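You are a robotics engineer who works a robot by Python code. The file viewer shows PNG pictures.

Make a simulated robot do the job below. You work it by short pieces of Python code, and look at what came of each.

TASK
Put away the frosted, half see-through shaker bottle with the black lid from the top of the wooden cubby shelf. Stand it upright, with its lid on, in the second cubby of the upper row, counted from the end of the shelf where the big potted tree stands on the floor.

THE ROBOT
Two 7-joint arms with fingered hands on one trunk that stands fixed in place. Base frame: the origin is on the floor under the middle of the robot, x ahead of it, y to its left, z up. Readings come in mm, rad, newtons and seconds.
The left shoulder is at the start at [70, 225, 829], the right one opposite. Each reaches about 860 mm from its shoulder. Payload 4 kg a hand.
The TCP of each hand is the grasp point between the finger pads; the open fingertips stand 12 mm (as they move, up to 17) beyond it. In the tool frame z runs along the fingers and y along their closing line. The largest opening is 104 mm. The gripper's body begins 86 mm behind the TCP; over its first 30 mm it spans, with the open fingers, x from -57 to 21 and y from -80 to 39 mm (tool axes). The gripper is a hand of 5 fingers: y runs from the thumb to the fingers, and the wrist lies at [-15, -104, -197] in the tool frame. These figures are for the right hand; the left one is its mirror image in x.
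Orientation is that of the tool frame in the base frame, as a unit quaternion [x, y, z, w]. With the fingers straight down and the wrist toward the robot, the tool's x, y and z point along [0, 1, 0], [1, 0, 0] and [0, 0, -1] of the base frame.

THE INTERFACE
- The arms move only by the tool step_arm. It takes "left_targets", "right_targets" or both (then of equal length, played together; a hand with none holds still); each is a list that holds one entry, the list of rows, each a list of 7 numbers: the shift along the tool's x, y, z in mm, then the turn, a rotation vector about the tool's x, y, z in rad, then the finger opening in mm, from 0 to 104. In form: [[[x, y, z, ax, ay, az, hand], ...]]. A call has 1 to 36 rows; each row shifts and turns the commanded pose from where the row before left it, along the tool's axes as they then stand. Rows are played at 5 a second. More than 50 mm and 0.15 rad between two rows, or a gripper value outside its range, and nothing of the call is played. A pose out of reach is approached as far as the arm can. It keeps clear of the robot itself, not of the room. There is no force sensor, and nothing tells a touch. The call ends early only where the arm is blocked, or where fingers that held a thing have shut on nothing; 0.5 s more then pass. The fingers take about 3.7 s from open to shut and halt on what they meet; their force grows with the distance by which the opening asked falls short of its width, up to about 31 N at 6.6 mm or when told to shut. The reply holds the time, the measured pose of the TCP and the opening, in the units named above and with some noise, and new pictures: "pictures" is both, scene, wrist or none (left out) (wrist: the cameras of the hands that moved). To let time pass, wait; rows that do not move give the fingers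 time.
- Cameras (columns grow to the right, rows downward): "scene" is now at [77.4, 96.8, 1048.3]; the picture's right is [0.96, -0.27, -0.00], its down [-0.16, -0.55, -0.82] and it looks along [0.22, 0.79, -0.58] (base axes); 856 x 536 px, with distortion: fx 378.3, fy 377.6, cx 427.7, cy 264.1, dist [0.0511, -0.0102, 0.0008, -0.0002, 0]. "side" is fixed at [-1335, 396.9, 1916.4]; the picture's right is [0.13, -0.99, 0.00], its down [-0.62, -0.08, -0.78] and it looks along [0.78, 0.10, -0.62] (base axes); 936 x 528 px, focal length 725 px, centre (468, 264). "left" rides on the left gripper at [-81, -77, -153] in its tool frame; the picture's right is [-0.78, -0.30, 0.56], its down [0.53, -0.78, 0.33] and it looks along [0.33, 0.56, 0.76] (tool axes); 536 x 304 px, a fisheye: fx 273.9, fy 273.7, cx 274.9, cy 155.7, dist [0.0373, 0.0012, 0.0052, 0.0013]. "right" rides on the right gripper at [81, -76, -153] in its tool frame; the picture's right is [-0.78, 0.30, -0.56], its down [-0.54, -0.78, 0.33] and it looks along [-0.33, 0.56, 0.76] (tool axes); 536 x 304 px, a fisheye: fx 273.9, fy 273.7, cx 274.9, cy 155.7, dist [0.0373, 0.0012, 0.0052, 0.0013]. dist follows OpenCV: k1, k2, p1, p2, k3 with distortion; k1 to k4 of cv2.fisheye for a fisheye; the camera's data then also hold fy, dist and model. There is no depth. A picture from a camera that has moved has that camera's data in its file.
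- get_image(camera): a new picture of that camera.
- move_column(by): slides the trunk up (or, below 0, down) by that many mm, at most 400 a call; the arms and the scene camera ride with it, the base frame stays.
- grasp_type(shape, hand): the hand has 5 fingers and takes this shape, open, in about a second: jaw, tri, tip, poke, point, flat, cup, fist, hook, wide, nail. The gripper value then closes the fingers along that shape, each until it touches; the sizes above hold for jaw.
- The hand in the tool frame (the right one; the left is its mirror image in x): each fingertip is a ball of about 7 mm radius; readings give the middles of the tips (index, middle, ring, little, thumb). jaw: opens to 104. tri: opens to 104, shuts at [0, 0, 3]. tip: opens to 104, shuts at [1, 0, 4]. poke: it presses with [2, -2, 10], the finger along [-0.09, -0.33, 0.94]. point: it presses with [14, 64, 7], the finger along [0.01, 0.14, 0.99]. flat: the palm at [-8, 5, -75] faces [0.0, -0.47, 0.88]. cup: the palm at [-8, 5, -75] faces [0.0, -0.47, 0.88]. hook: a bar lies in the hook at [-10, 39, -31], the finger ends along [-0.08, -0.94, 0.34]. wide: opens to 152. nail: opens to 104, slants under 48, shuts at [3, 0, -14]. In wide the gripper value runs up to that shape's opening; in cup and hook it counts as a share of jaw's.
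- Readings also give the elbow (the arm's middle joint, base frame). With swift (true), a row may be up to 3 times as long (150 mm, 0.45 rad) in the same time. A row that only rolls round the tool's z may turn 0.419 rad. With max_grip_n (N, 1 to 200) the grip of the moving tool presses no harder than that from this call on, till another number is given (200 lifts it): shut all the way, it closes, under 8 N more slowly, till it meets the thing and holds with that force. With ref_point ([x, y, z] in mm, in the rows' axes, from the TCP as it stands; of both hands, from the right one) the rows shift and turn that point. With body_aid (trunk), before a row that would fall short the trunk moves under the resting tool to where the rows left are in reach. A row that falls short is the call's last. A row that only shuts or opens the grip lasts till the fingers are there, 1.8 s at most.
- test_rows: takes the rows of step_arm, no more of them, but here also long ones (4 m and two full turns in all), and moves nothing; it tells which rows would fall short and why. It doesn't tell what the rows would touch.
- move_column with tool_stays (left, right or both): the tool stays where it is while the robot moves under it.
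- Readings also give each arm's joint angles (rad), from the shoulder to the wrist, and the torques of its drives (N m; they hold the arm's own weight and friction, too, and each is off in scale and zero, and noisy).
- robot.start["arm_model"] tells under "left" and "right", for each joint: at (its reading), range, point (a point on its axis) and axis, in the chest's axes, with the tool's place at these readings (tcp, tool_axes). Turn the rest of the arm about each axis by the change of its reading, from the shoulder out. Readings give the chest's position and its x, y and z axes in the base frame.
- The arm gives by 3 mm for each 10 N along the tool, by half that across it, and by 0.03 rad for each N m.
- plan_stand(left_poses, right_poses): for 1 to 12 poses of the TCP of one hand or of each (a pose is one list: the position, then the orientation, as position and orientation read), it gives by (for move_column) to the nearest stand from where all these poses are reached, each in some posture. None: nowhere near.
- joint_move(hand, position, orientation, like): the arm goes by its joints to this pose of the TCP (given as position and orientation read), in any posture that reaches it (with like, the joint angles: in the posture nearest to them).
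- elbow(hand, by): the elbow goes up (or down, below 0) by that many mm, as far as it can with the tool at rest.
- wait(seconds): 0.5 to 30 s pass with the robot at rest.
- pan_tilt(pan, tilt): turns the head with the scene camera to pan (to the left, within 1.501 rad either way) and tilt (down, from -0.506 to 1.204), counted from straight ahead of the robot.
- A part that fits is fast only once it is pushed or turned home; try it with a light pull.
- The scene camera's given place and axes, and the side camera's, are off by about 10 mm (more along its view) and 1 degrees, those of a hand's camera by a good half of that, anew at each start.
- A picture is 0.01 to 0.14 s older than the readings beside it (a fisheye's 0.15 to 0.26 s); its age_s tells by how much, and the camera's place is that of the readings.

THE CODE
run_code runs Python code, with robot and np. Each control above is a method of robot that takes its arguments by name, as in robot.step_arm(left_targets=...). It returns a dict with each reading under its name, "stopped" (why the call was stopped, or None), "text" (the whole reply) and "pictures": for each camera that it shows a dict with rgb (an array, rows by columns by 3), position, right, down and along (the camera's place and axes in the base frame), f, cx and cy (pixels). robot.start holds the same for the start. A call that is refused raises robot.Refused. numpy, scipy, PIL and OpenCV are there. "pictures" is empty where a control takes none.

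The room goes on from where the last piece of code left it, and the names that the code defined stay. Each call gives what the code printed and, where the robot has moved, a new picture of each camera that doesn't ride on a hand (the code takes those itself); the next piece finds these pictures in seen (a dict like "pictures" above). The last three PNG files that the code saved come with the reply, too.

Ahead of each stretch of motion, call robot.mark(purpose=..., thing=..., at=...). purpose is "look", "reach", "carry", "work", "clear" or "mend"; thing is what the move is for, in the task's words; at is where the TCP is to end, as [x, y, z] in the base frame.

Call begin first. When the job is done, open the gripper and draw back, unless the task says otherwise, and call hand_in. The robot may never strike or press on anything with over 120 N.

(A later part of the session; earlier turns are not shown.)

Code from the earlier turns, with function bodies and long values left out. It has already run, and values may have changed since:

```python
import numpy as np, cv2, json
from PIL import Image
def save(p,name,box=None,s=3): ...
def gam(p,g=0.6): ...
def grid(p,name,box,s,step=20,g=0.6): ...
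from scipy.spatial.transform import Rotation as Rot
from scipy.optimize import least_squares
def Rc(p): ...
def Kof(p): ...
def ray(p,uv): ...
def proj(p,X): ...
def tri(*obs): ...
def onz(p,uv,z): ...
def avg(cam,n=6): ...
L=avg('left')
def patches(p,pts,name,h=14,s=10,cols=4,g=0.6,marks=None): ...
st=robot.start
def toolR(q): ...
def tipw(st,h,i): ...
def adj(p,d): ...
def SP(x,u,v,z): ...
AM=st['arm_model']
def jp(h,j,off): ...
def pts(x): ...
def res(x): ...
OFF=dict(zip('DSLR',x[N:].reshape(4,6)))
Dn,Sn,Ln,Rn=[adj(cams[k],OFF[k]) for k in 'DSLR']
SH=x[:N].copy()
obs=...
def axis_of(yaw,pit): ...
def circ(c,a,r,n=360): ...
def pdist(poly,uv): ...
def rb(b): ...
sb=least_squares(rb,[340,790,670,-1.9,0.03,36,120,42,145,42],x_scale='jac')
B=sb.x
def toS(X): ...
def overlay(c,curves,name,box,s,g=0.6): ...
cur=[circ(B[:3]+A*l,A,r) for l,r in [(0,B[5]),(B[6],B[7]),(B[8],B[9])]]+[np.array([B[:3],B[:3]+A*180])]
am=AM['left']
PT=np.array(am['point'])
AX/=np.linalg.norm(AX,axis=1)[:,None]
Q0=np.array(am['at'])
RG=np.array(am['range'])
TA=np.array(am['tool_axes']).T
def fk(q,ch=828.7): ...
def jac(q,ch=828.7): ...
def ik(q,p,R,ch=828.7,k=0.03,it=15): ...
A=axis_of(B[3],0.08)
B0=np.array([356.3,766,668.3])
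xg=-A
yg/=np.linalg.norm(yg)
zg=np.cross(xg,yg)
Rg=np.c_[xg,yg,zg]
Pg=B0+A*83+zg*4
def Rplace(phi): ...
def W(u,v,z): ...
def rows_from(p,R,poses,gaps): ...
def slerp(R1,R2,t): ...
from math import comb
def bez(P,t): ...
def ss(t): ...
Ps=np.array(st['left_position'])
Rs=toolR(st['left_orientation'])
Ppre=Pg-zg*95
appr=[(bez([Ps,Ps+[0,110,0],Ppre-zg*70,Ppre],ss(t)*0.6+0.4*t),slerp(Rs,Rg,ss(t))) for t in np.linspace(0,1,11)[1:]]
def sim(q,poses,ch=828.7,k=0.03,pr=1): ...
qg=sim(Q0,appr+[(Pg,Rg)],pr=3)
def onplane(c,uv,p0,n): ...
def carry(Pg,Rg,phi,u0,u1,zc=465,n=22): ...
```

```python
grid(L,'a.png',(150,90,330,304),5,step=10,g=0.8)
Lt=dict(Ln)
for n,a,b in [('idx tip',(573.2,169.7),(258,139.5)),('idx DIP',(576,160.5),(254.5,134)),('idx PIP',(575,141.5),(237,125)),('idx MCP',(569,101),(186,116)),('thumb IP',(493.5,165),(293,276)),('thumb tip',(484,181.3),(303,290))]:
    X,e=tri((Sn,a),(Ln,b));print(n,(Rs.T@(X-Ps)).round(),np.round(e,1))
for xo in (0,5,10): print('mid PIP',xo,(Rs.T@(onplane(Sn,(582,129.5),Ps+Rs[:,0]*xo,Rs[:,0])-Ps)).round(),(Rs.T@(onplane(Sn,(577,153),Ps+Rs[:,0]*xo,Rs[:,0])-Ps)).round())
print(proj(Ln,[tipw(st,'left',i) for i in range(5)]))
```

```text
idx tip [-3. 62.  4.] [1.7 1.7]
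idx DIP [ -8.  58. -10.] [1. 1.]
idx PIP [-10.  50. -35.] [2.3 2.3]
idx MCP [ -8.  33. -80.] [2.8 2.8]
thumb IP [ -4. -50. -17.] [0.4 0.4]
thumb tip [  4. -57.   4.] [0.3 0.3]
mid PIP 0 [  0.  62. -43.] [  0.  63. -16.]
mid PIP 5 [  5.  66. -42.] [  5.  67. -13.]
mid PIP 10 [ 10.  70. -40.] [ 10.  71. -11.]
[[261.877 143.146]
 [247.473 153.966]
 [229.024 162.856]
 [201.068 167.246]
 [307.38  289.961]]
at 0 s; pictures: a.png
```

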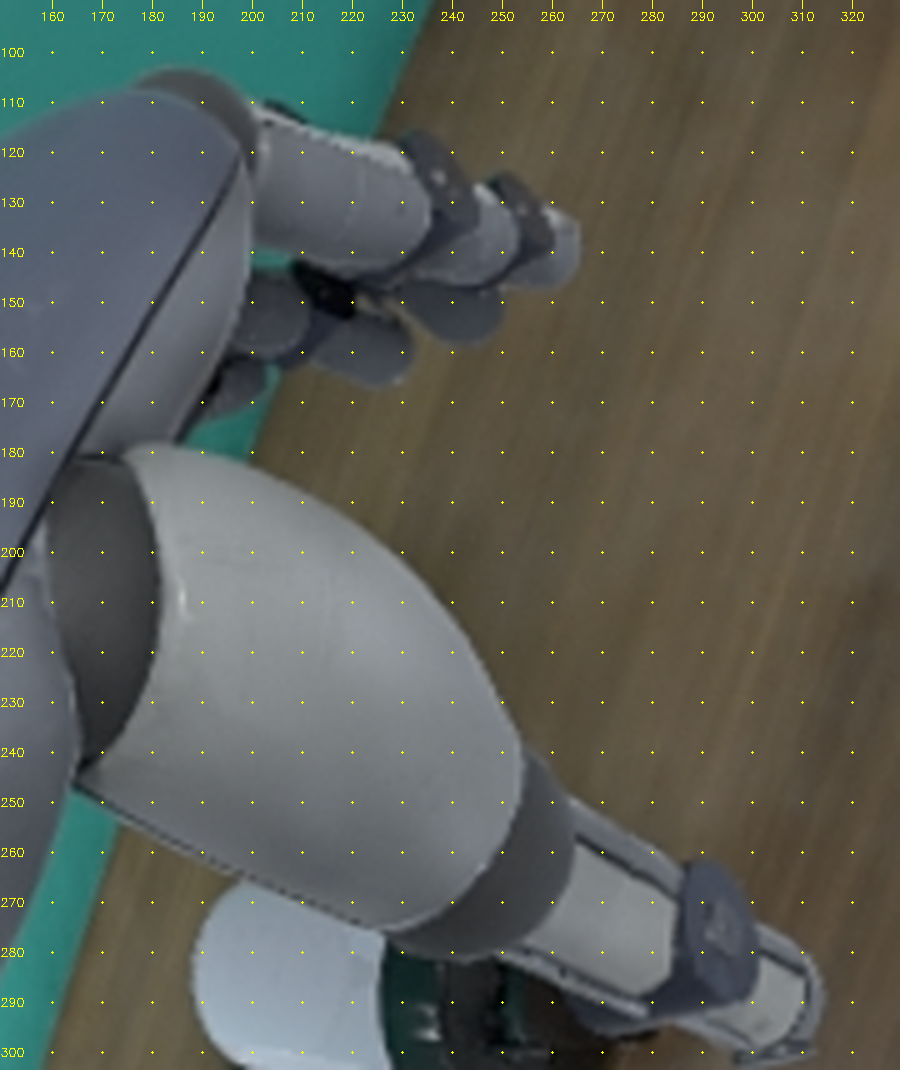

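```python
Pg=B0+A*82+zg*2
Ppre=Pg-zg*75
appr=[(bez([Ps,Ps+[0,110,0],Ppre-zg*80,Ppre],ss(t)*0.6+0.4*t),slerp(Rs,Rg,ss(t))) for t in np.linspace(0,1,12)[1:]]
CMD=[Ps.copy(),Rs.copy()]
LOG=[]
def go(poses,gaps,pics='wrist',**kw):
    rows=rows_from(CMD[0],CMD[1],poses,gaps)
    a=np.array(rows);print('max step',np.linalg.norm(a[:,:3],axis=1).max().round(1),np.linalg.norm(a[:,3:6],axis=1).max().round(3))
    r=robot.step_arm(left_targets=[rows],pictures=pics,**kw)
    CMD[0],CMD[1]=poses[-1][0].copy(),poses[-1][1].copy()
    rep(r);return r
def rep(r):
    LOG.append(r)
    p=np.array(r['left_position']);R=toolR(r['left_orientation'])
    print('stopped',r['stopped'],'t',r['time_s'],'p',p,'shelf',toS(p).round(1),'err',(p-CMD[0]).round(1),Rot.from_matrix(CMD[1].T@R).as_rotvec().round(3),'gap',r['left_finger_gap'])
    print(' q',r['left_joint angles'],'tau',r['left_joint torques'],'elbow',toS(r['left_elbow']).round(),'chest',r['chest position'])
    print(' tips',r['left_fingertips'])
robot.mark(purpose='reach',thing='frosted shaker bottle with the black lid',at=Pg.round(1).tolist())
r1=go(appr,104)
print(r1['text'])
L1=adj(avg('left',4),OFF['L']);S1=adj(avg('scene',4),OFF['S']);D1=adj(avg('side',4),OFF['D'])
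def bcur(B0,A): return [circ(B0+A*l,A,r) for l,r in [(0,B[5]),(B[6],B[7]),(B[8],B[9])]]+[np.array([B0,B0+A*160])]
def tipcur(P,R,tips): return [circ(P+R@np.array(t),R[:,2],7,24) for t in tips]
overlay(L1,bcur(B0,A)+tipcur(Pg,Rg,r1['left_fingertips']),'a.png',(136,50,456,304),4,g=0.8)
overlay(S1,bcur(B0,A)+tipcur(Pg,Rg,r1['left_fingertips']),'b.png',(360,130,530,275),7)
overlay(D1,bcur(B0,A)+tipcur(Pg,Rg,r1['left_fingertips']),'c.png',(360,160,500,290),8)
```

```text
max step 34.9 0.048
stopped None t 2.7 p [333.9 695.  747.9] shelf [545.9 154.4 747.9] err [2.9 0.5 0.3] [ 0.001 -0.     0.001] gap 103.8
 q [-0.108, 1.388, 0.953, 1.056, 1.548, -1.864, -0.855] tau [4.33, 19.22, 5.96, 2.94, 0.78, 0.44, -0.14] elbow [ 468. -129.  784.] chest [-0.5, -0.4, 829.5]
 tips [[-5.8, 57.8, 2.5], [10.8, 58.7, 4.0], [28.1, 59.1, -0.4], [43.2, 57.2, -19.3], [-0.2, -58.7, 2.5]]
time_s: 2.7
left_position: [333.9, 695.0, 747.9]
left_orientation: [0.816, 0.576, -0.033, 0.023]
left_finger_gap: 103.8
left_shape: jaw
left_fingertips: [[-5.8, 57.8, 2.5], [10.8, 58.7, 4.0], [28.1, 59.1, -0.4], [43.2, 57.2, -19.3], [-0.2, -58.7, 2.5]]
left_joint angles: [-0.108, 1.388, 0.953, 1.056, 1.548, -1.864, -0.855]
left_joint torques: [4.33, 19.22, 5.96, 2.94, 0.78, 0.44, -0.14]
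left_elbow: [78.7, 549.6, 784.5]
right_position: [566.8, 67.7, 832.5]
right_orientation: [0.707, 0.707, 0.0, 0.0]
right_finger_gap: 103.6
right_shape: jaw
right_fingertips: [[5.7, 57.9, 2.8], [-10.4, 59.3, 3.2], [-27.6, 59.2, 0.5], [-42.6, 56.7, -18.9], [0.1, -58.9, 1.7]]
right_joint angles: [2.028, 0.098, -1.548, 1.37, -1.756, 1.538, -1.868]
right_joint torques: [15.86, -0.01, 6.21, -2.0, -1.26, -0.43, -0.02]
right_elbow: [364.6, -238.6, 975.2]
left joints allow a turn about the tool's z of: [0.698, -1.92]
trunk travel left (down, up): [-324.0, 616.0]
chest position: [-0.5, -0.4, 829.5]
chest axes: [[1.0, 0.0, -0.0001], [0.0, 1.0, -0.0002], [0.0001, 0.0002, 1.0]]
head pan, tilt: [1.295, 0.614]
at 3 s; pictures: scene, side, a.png, b.png, c.png
```

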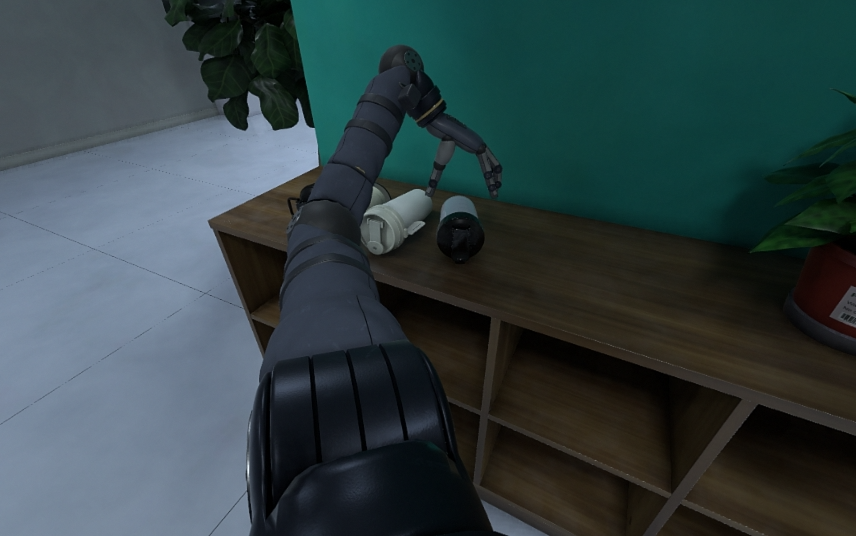

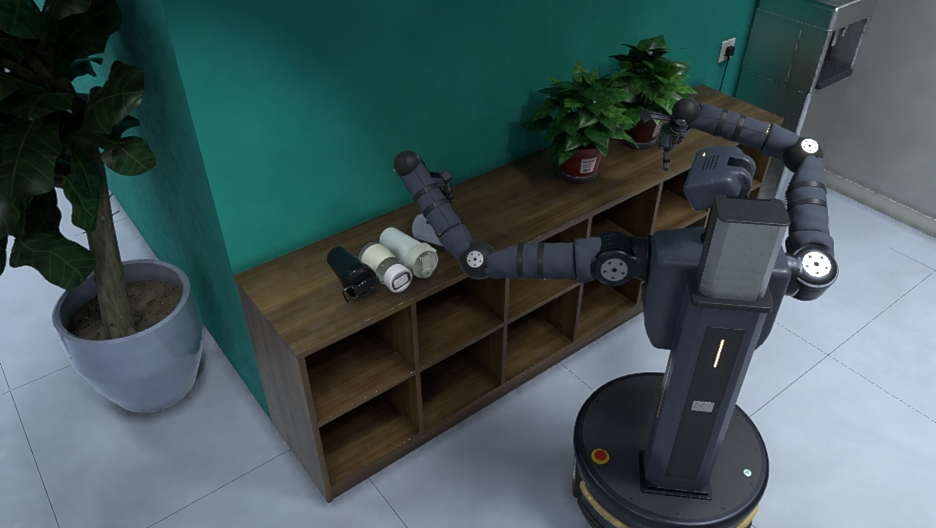

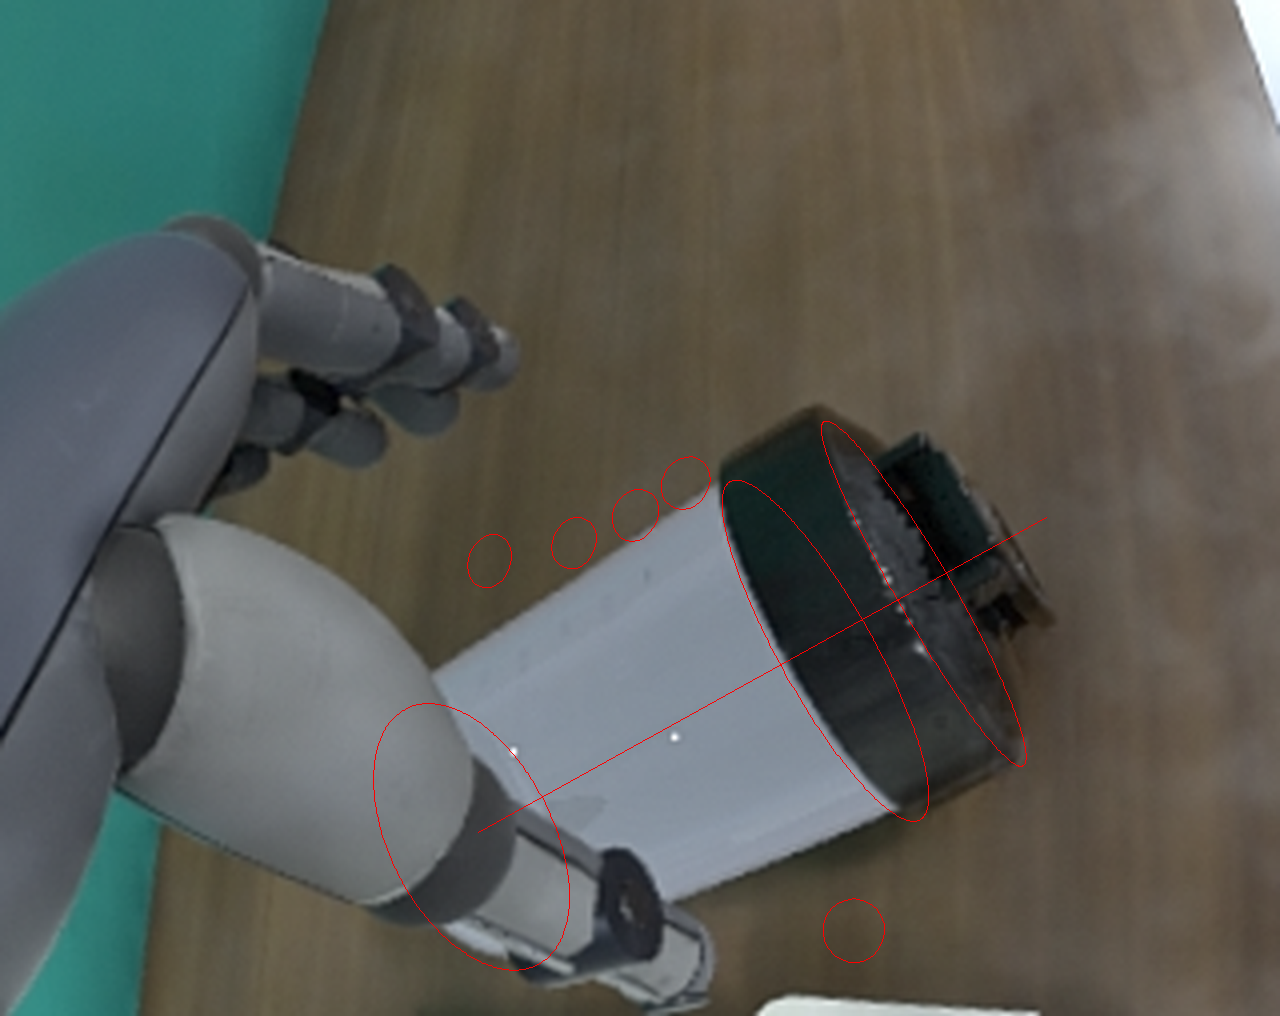

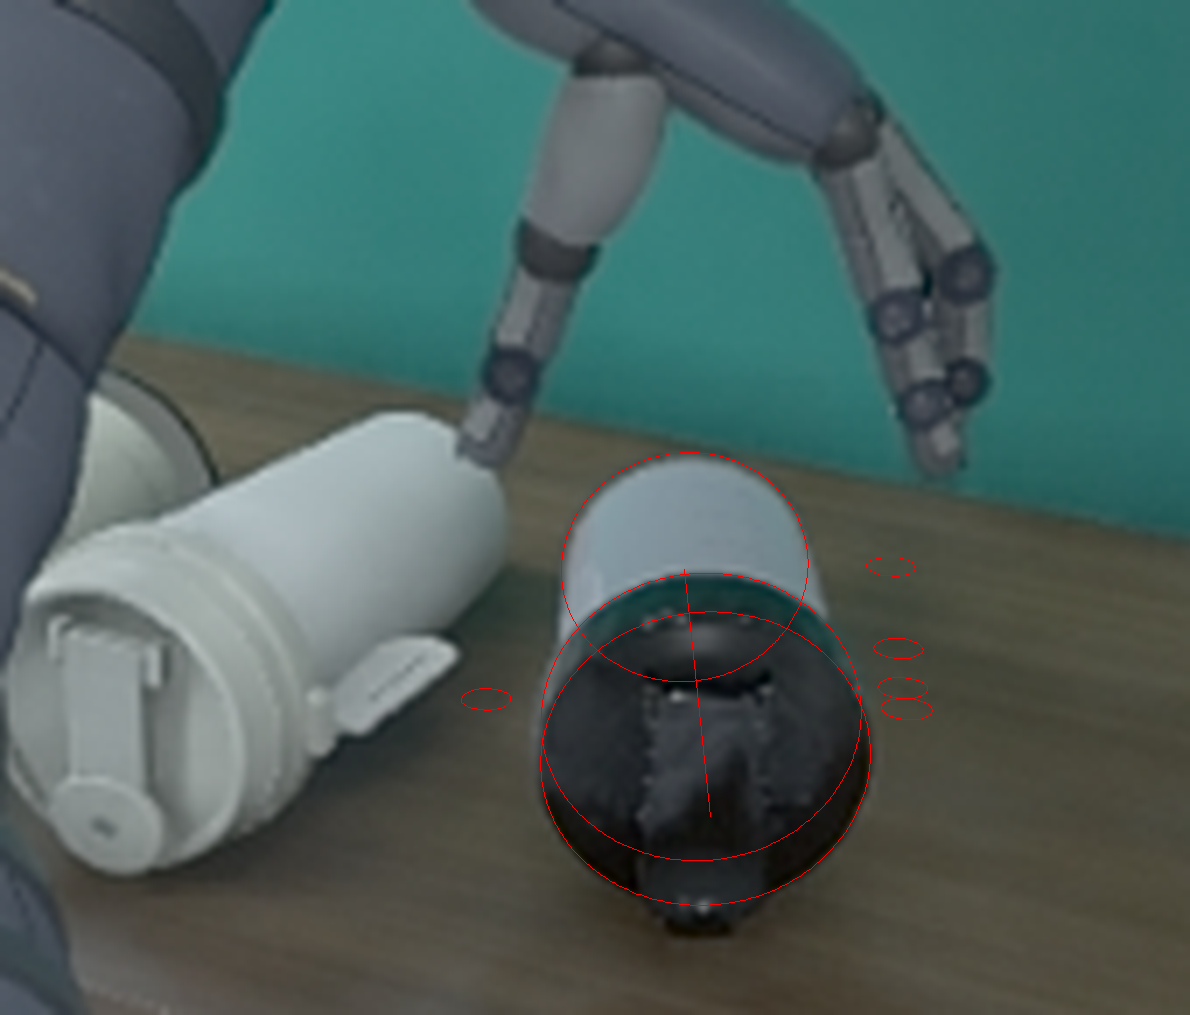

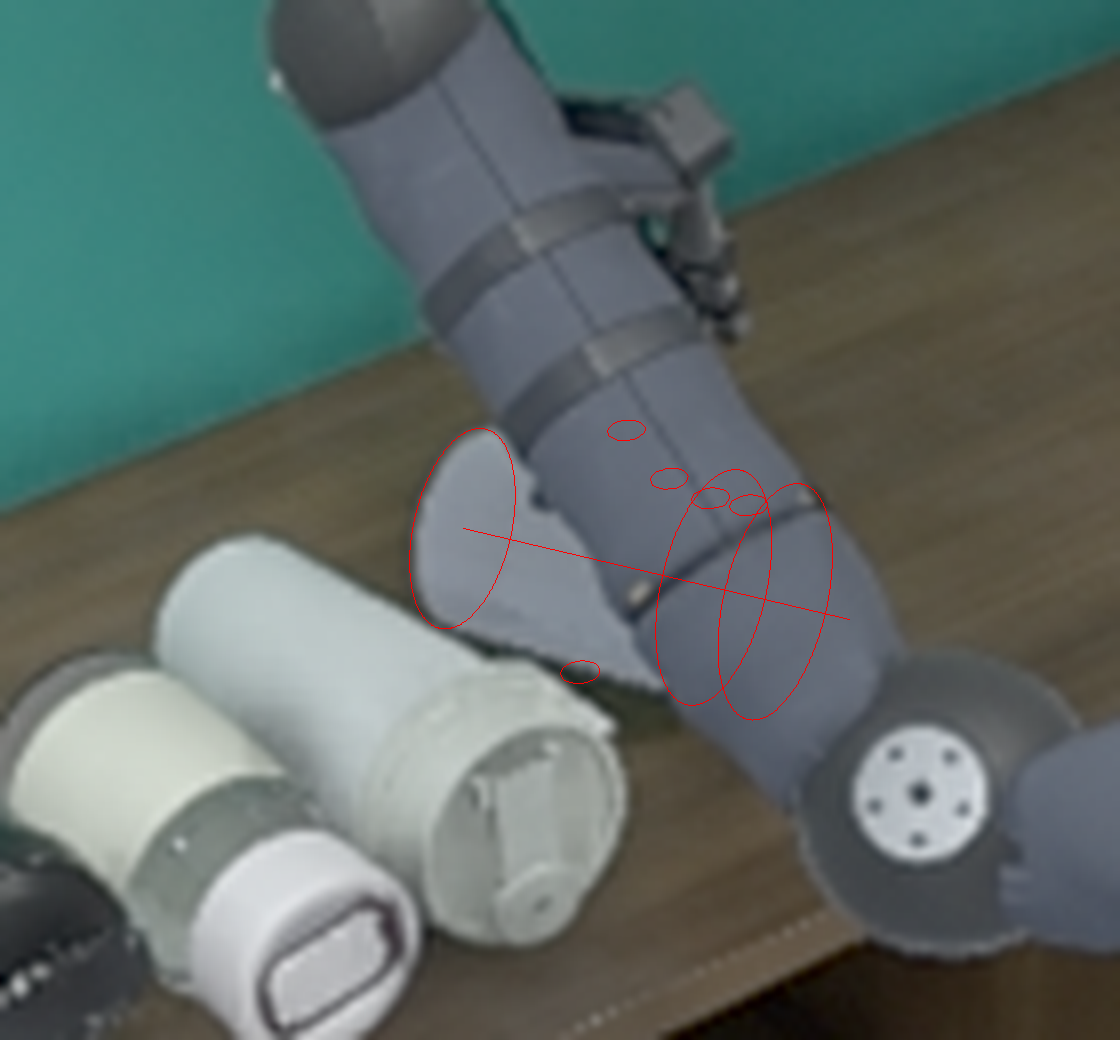

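```python
CMD[0]=CMD[0]+[1.8,0.3,0.3]
Pg=Pg+yg*1.0
p0=CMD[0].copy()
down=[(p0+(Pg-p0)*t,Rg) for t in (0.2,0.48,0.73,0.9,1.0)]+[(Pg,Rg)]
r2=go(down+[(Pg,Rg)],[104]*6+[0])
L2=adj(avg('left',4),OFF['L']);S2=adj(avg('scene',4),OFF['S']);D2=adj(avg('side',4),OFF['D'])
overlay(L2,bcur(B0,A),'a.png',(136,20,536,304),3,g=0.8)
overlay(S2,bcur(B0,A),'b.png',(360,130,530,275),7)
```

```text
max step 21.1 0.0
stopped None t 6.2 p [329.9 688.9 672.4] shelf [547.4 147.2 672.4] err [-0.   0.4 -0.5] [ 0.001 -0.     0.001] gap 63.0
 q [-0.176, 1.216, 0.991, 1.162, 1.477, -1.801, -0.895] tau [4.24, 18.01, 6.61, 3.91, 0.76, 0.35, -0.01] elbow [ 462. -145.  727.] chest [-0.1, -0.3, 828.3]
 tips [[-6.1, 43.0, 4.3], [11.9, 41.0, 3.2], [27.6, 41.0, -0.2], [42.6, 39.7, -12.7], [-2.2, -40.8, 2.6]]
at 6 s; pictures: scene, side, a.png, b.png
```

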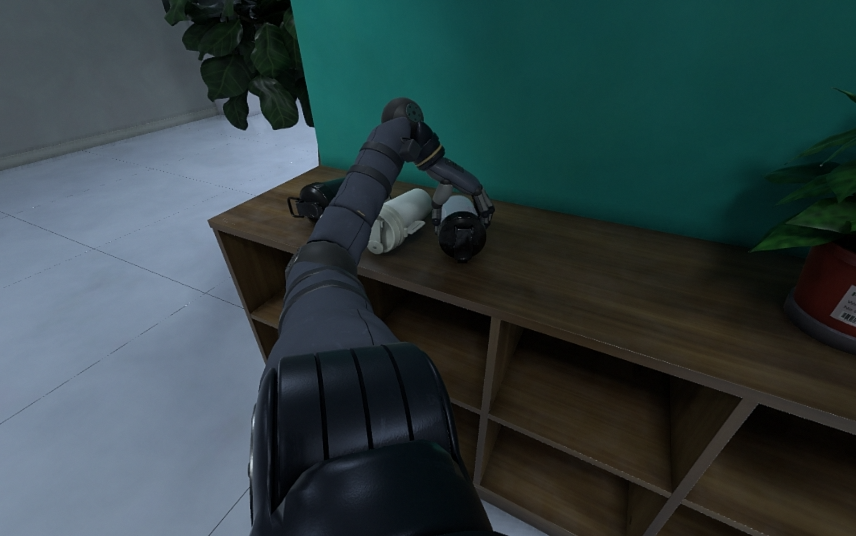

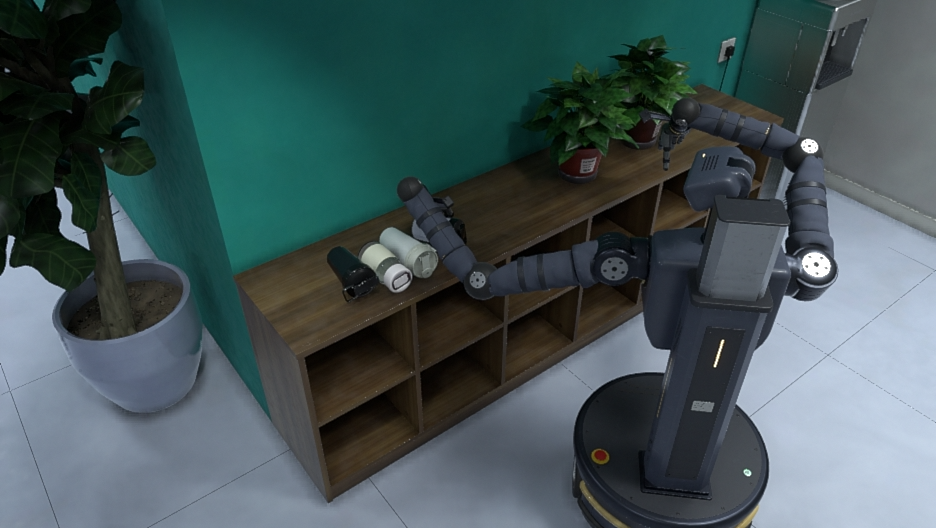

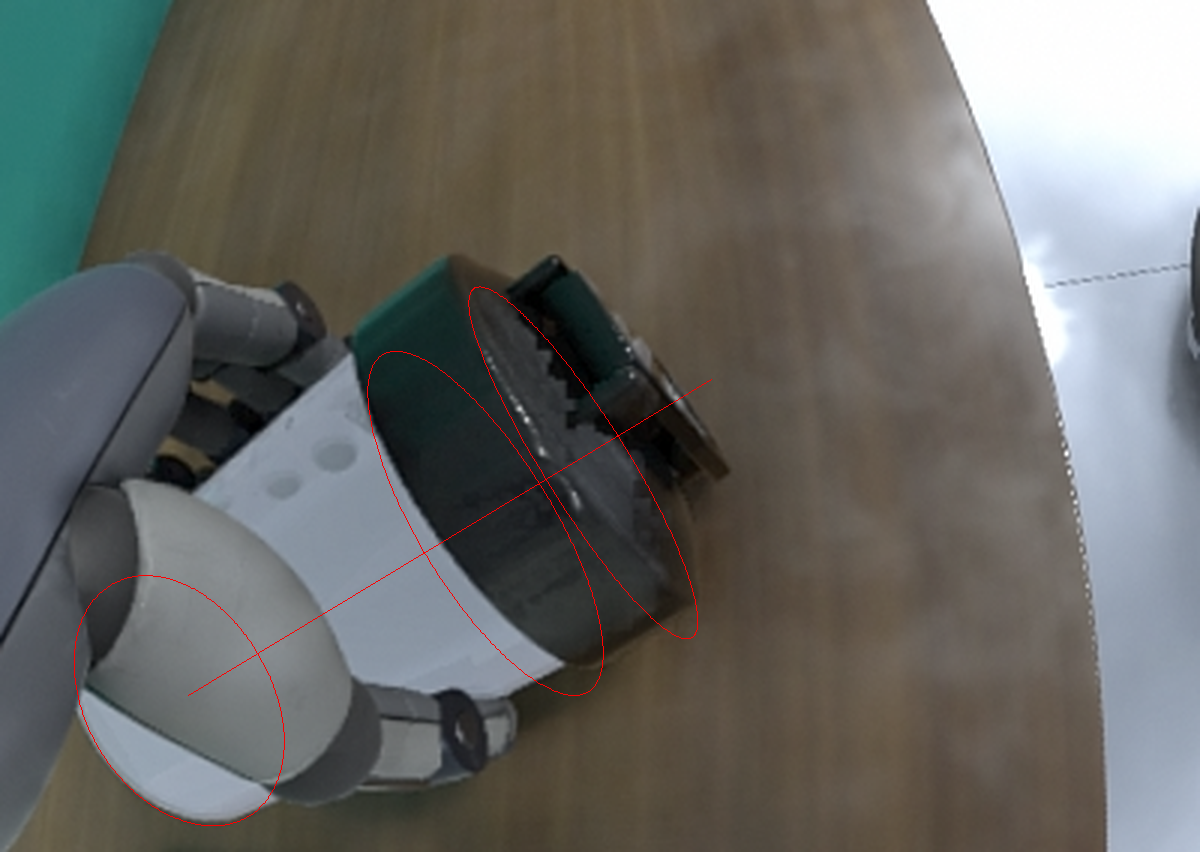

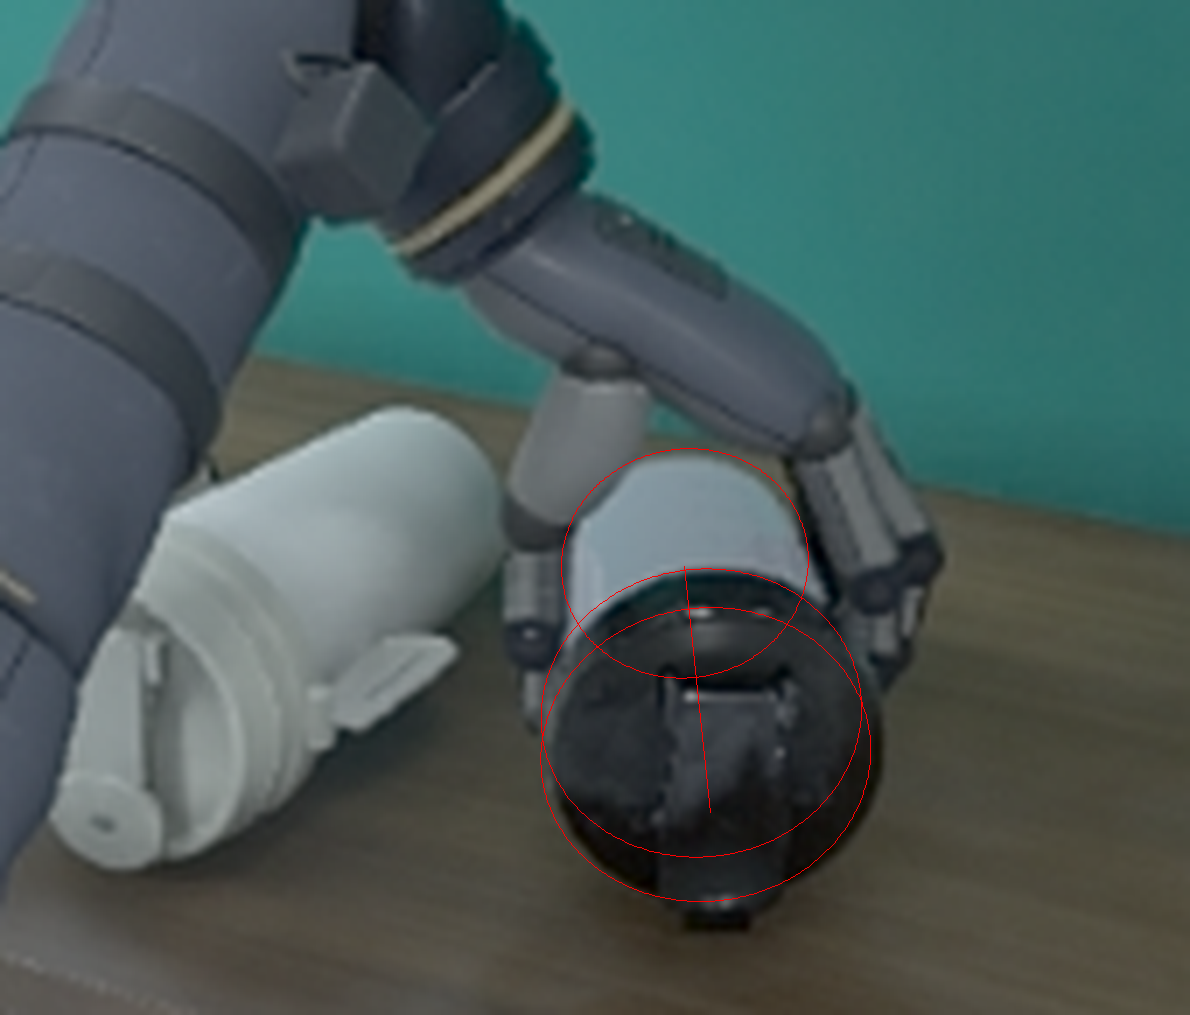

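```python
def boxpts(lo,hi,n=5):
    return np.array(np.meshgrid(*[np.linspace(a,b,n) for a,b in zip(lo,hi)])).reshape(3,-1).T
def sph(c,r):
    d=boxpts([-1]*3,[1]*3,4);return np.array(c)+r*d/np.linalg.norm(d,axis=1)[:,None]
ex=np.array([1.,0,0])
BOT=np.vstack([circ(np.array([82-s,1,-2.]),ex,r,17) for s,r in [(0,37),(35,39),(70,41),(105,45),(130,45),(158,45)]])
a7=np.array([0,0.602,0.7985]);WR=np.array([15,-104,-197.])
HAND=np.vstack([boxpts([-24,-55,-90],[58,66,12]),boxpts([-21,-80,-120],[57,39,-86]),sph([-81,-77,-153],28),sph(WR,45)]+[circ(WR+a7*l,a7,48,17) for l in (40,70,95)])
def sdbox(P,lo,hi):
    d=np.maximum(np.array(lo)-P,P-np.array(hi));return np.linalg.norm(np.maximum(d,0),axis=1)+np.minimum(d.max(1),0)
def sdcap(P,a,b,r):
    a=np.array(a,float);b=np.array(b,float);t=np.clip((P-a)@(b-a)/((b-a)@(b-a)),0,1);return np.linalg.norm(P-a-np.outer(t,b-a),axis=1)-r
def clear(Pw):
    P=toS(Pw)
    d={'top':sdbox(P,[0,0,610],[2020,382,632]),'mid':sdbox(P,[0,0,338],[2020,382,355]),'d1':sdbox(P,[334,0,0],[352.5,382,630]),'d2':sdbox(P,[666,0,0],[685,382,630]),
       'white':sdcap(P,[417,190,668],[421,55,677],46),'flap':sdcap(P,[476,75,678],[476,130,677],13),'other':sdbox(P,[180,30,630],[380,230,725])}
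    k=min(d,key=lambda k:d[k].min());return k,int(d[k].min())
def Rz(a): return Rot.from_rotvec([0,0,a]).as_matrix()
def Ry(a): return Rot.from_rotvec([0,a,0]).as_matrix()
PHI=np.radians(10);Rp=Rplace(PHI)
TH=-(np.pi/2-0.08);Rtmp=Rg@Ry(TH);PSI=PHI-np.arctan2(Rtmp[1,2],Rtmp[0,2]);print(Rtmp,PSI,np.abs(Rz(PSI)@Rtmp-Rp).max())
def check(q,poses,bot=BOT):
    for i,(p,R) in enumerate(poses):
        q,e=ik(q,p,R);ps=fk(q)[2]
        arm=np.vstack([sph(ps[3]+(ps[5]-ps[3])*t,52) for t in np.linspace(0,1,7)])
        print(i,q.round(2),round(e,3),toS(p).round(),'el',toS(ps[3]).round(),clear(p+bot@R.T) if bot is not None else '',clear(p+HAND@R.T),clear(arm))
    return q
Pl=Pg+[0,0,60]
lift=[(Pg+[0,0,h],Rg) for h in (6,20,40,60)]
g=toS(Pl);U0,U1=470,518
def path2(n=26):
    out=[]
    for t in np.linspace(0,1,n+1)[1:]:
        tp=0.5*t+0.5*ss(t)
        p=bez([Pl,W(g[0]+5,g[1]-10,820),W(560,20,800),W(500,-130,800),W(U0-15,-125,620),W(U0,-90,480)],tp)
        e=lambda t:(lambda t:0.55*t+0.45*ss(t))(np.clip(t,0,1))
        out.append((p,Rz(PSI*e(t/0.8))@Rg@Ry(TH*e((t-0.15)/0.8))))
    return out
car=path2(28)
ins=[(W(U0+(U1-U0)*t,-90+200*t,465),Rp) for t in (0.25,0.5,0.75,1)]+[(W(U1,110,437),Rp)]
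check(np.array(r2['left_joint angles']),lift+car+ins)
a=np.array(rows_from(Pl,Rg,car,0));print(np.linalg.norm(a[:,:3],axis=1).round(),np.linalg.norm(a[:,3:6],axis=1))
print(robot.test_rows(left_targets=[rows_from(CMD[0],CMD[1],lift[-1:]+car+ins,0)])['text'])
```

```text
[[ 0.     0.943 -0.334]
 [ 0.    -0.334 -0.943]
 [-1.     0.    -0.   ]] 2.0856881993129317 4.440892098500626e-16
0 [-0.19  1.23  1.    1.16  1.49 -1.8  -0.89] 0.0 [548. 147. 679.] el [ 463. -146.  733.] ('top', 5) ('flap', 7) ('white', 48)
1 [-0.19  1.25  1.01  1.16  1.5  -1.82 -0.87] 0.0 [548. 147. 693.] el [ 462. -143.  742.] ('top', 19) ('flap', 4) ('white', 57)
2 [-0.18  1.29  1.01  1.14  1.52 -1.84 -0.85] 0.0 [548. 147. 713.] el [ 461. -139.  754.] ('white', 26) ('flap', 15) ('white', 71)
3 [-0.17  1.33  1.02  1.12  1.53 -1.86 -0.84] 0.0 [548. 147. 733.] el [ 462. -135.  767.] ('white', 35) ('white', 27) ('white', 82)
4 [-0.17  1.33  1.05  1.16  1.5  -1.86 -0.77] 0.0 [548. 146. 741.] el [ 461. -136.  765.] ('white', 37) ('white', 31) ('white', 85)
5 [-0.17  1.31  1.08  1.2   1.46 -1.87 -0.69] 0.0 [549. 143. 750.] el [ 461. -137.  761.] ('white', 39) ('white', 36) ('white', 88)
6 [-0.17  1.3   1.13  1.26  1.42 -1.87 -0.6 ] 0.0 [549. 139. 758.] el [ 461. -139.  757.] ('white', 41) ('white', 42) ('white', 91)
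7 [-0.17  1.28  1.17  1.33  1.38 -1.89 -0.5 ] 0.0 [550. 132. 767.] el [ 460. -142.  751.] ('white', 43) ('white', 48) ('white', 94)
8 [-0.18  1.26  1.21  1.39  1.35 -1.91 -0.38] 0.0 [550. 124. 774.] el [ 459. -144.  746.] ('white', 44) ('white', 51) ('white', 97)
9 [-0.19  1.24  1.26  1.44  1.33 -1.93 -0.26] 0.0 [550. 113. 780.] el [ 459. -147.  740.] ('white', 44) ('white', 54) ('white', 99)
10 [-0.2   1.21  1.32  1.5   1.31 -1.97 -0.13] 0.0 [549. 100. 785.] el [ 458. -152.  731.] ('white', 42) ('white', 55) ('white', 102)
11 [-0.21  1.17  1.38  1.58  1.3  -2.    0.  ] 0.0 [548.  84. 789.] el [ 457. -158.  720.] ('white', 39) ('white', 55) ('white', 105)
12 [-0.27  1.12  1.47  1.66  1.31 -2.01  0.14] 0.002 [545.  67. 790.] el [ 453. -170.  708.] ('white', 34) ('white', 57) ('white', 111)
13 [-0.33  1.07  1.56  1.74  1.34 -2.01  0.28] 0.001 [542.  48. 789.] el [ 447. -186.  695.] ('white', 30) ('white', 60) ('white', 122)
14 [-0.38  1.    1.65  1.83  1.36 -2.    0.41] 0.0 [538.  28. 787.] el [ 443. -205.  679.] ('white', 29) ('white', 57) ('white', 136)
15 [-0.42  0.91  1.73  1.92  1.37 -1.99  0.53] 0.0 [533.   8. 781.] el [ 442. -227.  660.] ('white', 24) ('white', 48) ('white', 152)
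16 [-0.44  0.82  1.8   2.01  1.39 -1.97  0.63] 0.0 [527. -12. 773.] el [ 444. -252.  640.] ('white', 23) ('white', 33) ('white', 170)
17 [-0.47  0.71  1.86  2.1   1.41 -1.92  0.71] 0.0 [521. -31. 763.] el [ 450. -283.  618.] ('white', 31) ('white', 23) ('white', 192)
18 [-0.48  0.58  1.91  2.17  1.42 -1.86  0.76] 0.0 [513. -48. 750.] el [ 460. -318.  596.] ('white', 45) ('white', 23) ('white', 213)
19 [-0.48  0.44  1.95  2.23  1.42 -1.78  0.79] 0.0 [506. -64. 734.] el [ 479. -354.  575.] ('top', 58) ('white', 32) ('white', 231)
20 [-0.47  0.29  1.97  2.28  1.42 -1.68  0.79] 0.0 [499. -77. 715.] el [ 507. -388.  555.] ('top', 63) ('white', 42) ('white', 243)
21 [-0.43  0.15  1.98  2.31  1.41 -1.59  0.76] 0.0 [492. -88. 695.] el [ 543. -417.  537.] ('top', 66) ('top', 47) ('white', 251)
22 [-0.37  0.02  1.99  2.32  1.4  -1.49  0.7 ] 0.0 [486. -97. 672.] el [ 584. -437.  524.] ('top', 63) ('top', 49) ('white', 260)
23 [-0.3  -0.1   1.99  2.3   1.39 -1.39  0.63] 0.0 [ 480. -102.  648.] el [ 625. -450.  516.] ('top', 59) ('top', 49) ('top', 267)
24 [-0.23 -0.19  1.99  2.27  1.4  -1.3   0.54] 0.0 [ 475. -105.  624.] el [ 663. -455.  512.] ('top', 57) ('top', 49) ('top', 270)
25 [-0.16 -0.26  2.    2.22  1.43 -1.21  0.44] 0.0 [ 472. -106.  599.] el [ 695. -456.  511.] ('top', 54) ('top', 53) ('top', 274)
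26 [-0.12 -0.29  1.99  2.14  1.49 -1.16  0.33] 0.0 [ 469. -105.  575.] el [ 713. -453.  511.] ('top', 52) ('top', 56) ('top', 275)
27 [-0.1  -0.3   1.99  2.04  1.57 -1.14  0.22] 0.0 [ 468. -103.  551.] el [ 720. -449.  510.] ('top', 52) ('top', 64) ('top', 277)
28 [-0.08 -0.3   1.98  1.94  1.64 -1.13  0.12] 0.0 [ 468. -100.  530.] el [ 724. -444.  510.] ('top', 53) ('top', 76) ('top', 280)
29 [-0.06 -0.29  1.97  1.86  1.7  -1.13  0.04] 0.0 [468. -97. 511.] el [ 726. -438.  508.] ('top', 57) ('d1', 84) ('d1', 281)
30 [-0.05 -0.28  1.96  1.79  1.74 -1.13 -0.03] 0.0 [469. -93. 494.] el [ 726. -434.  507.] ('top', 64) ('d1', 82) ('d1', 278)
31 [-0.05 -0.28  1.95  1.74  1.75 -1.13 -0.08] 0.0 [470. -90. 480.] el [ 725. -432.  507.] ('mid', 69) ('mid', 79) ('d1', 275)
32 [ 0.01 -0.22  1.87  1.67  1.69 -1.05 -0.12] 0.0 [482. -40. 465.] el [ 725. -404.  502.] ('mid', 28) ('mid', 52) ('mid', 226)
33 [ 0.06 -0.16  1.79  1.64  1.62 -0.97 -0.12] 0.0 [494.  10. 465.] el [ 724. -378.  500.] ('mid', 28) ('d1', 44) ('mid', 181)
34 [ 0.11 -0.09  1.71  1.58  1.56 -0.89 -0.13] 0.0 [506.  60. 465.] el [ 721. -349.  500.] ('mid', 28) ('d1', 47) ('mid', 135)
35 [ 0.16 -0.01  1.65  1.49  1.51 -0.81 -0.15] 0.0 [518. 110. 465.] el [ 716. -318.  503.] ('mid', 28) ('mid', 49) ('mid', 94)
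36 [ 0.16  0.01  1.66  1.38  1.59 -0.83 -0.27] 0.0 [518. 110. 437.] el [ 712. -314.  503.] ('mid', 0) ('mid', 24) ('mid', 78)
[ 8.  9. 10. 10. 11. 13. 14. 16. 17. 19. 20. 21. 22. 23. 23. 24. 24. 24. 25. 25. 25. 25. 24. 23. 22. 20. 17. 14.] [0.057 0.067 0.076 0.084 0.097 0.108 0.116 0.122 0.128 0.132 0.135 0.137 0.138 0.137 0.136 0.133 0.129 0.123 0.117 0.11  0.101 0.091 0.067 0.058 0.052 0.045
 0.023 0.   ]
every row is in reach
left fingertips at the last pose, as now bent (base frame): [[279.0, 725.0, 443.0], [280.0, 724.0, 425.0], [276.0, 723.0, 409.0], [264.0, 720.0, 395.0], [293.0, 643.0, 439.0]]
at 6 s; pictures: scene, side
```

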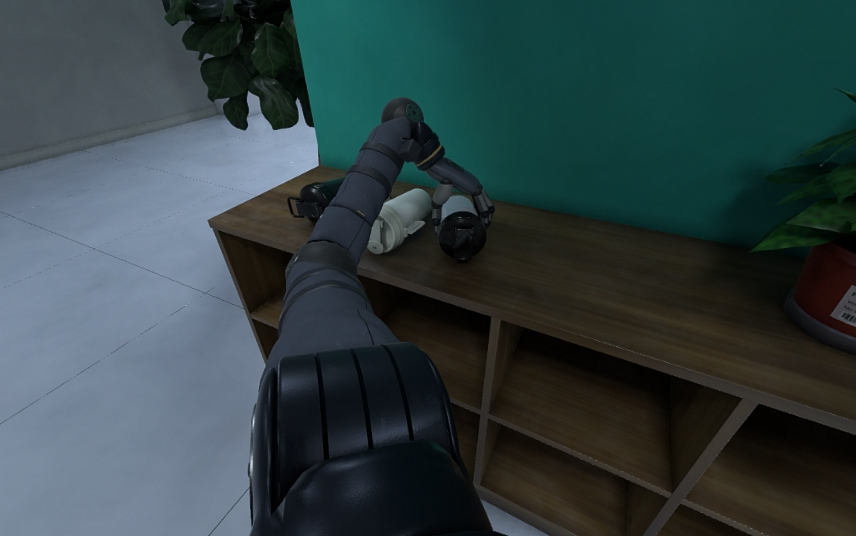

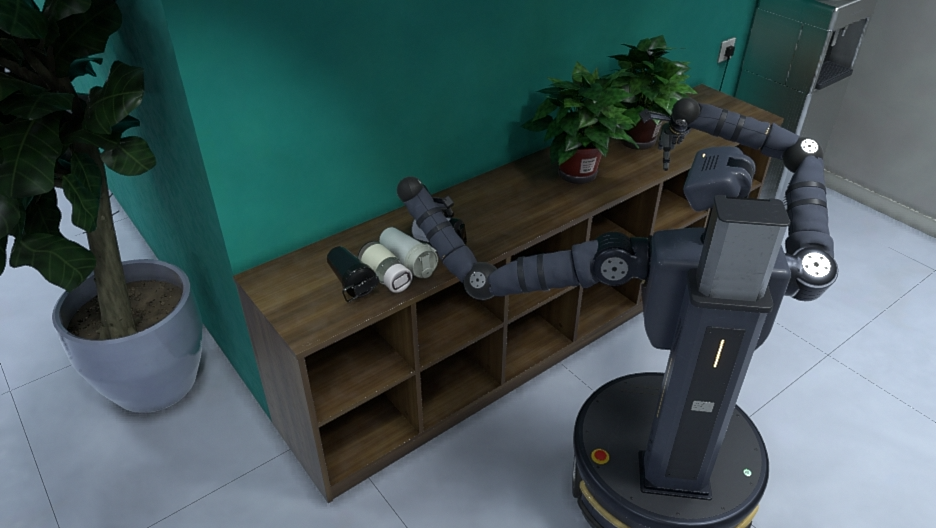

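```python
robot.mark(purpose='carry',thing='frosted shaker bottle with the black lid',at=W(U1,110,437).round(1).tolist())
r3=go(lift,0)
L3=adj(avg('left',4),OFF['L']);S3=adj(avg('scene',4),OFF['S']);D3=adj(avg('side',4),OFF['D'])
overlay(L3,bcur(B0+[0,0,60],A),'a.png',(136,20,536,304),3,g=0.8)
overlay(S3,bcur(B0+[0,0,60],A),'b.png',(360,110,530,275),6)
overlay(D3,bcur(B0+[0,0,60],A),'c.png',(360,160,500,290),7)
```

```text
max step 20.0 0.0
stopped None t 7.4 p [329.4 689.4 733.3] shelf [546.7 147.2 733.3] err [-0.5  0.9  0.4] [ 0.001 -0.     0.001] gap 58.8
 q [-0.131, 1.332, 1.0, 1.119, 1.517, -1.874, -0.84] tau [5.33, 18.65, 6.59, 3.41, 0.69, 0.34, -0.01] elbow [ 464. -131.  766.] chest [0.0, -0.2, 828.3]
 tips [[-6.1, 40.5, 4.0], [10.9, 41.1, 4.6], [27.9, 40.3, 0.1], [42.0, 41.1, -11.4], [0.1, -40.2, 2.8]]
at 7 s; pictures: scene, side, a.png, b.png, c.png
```

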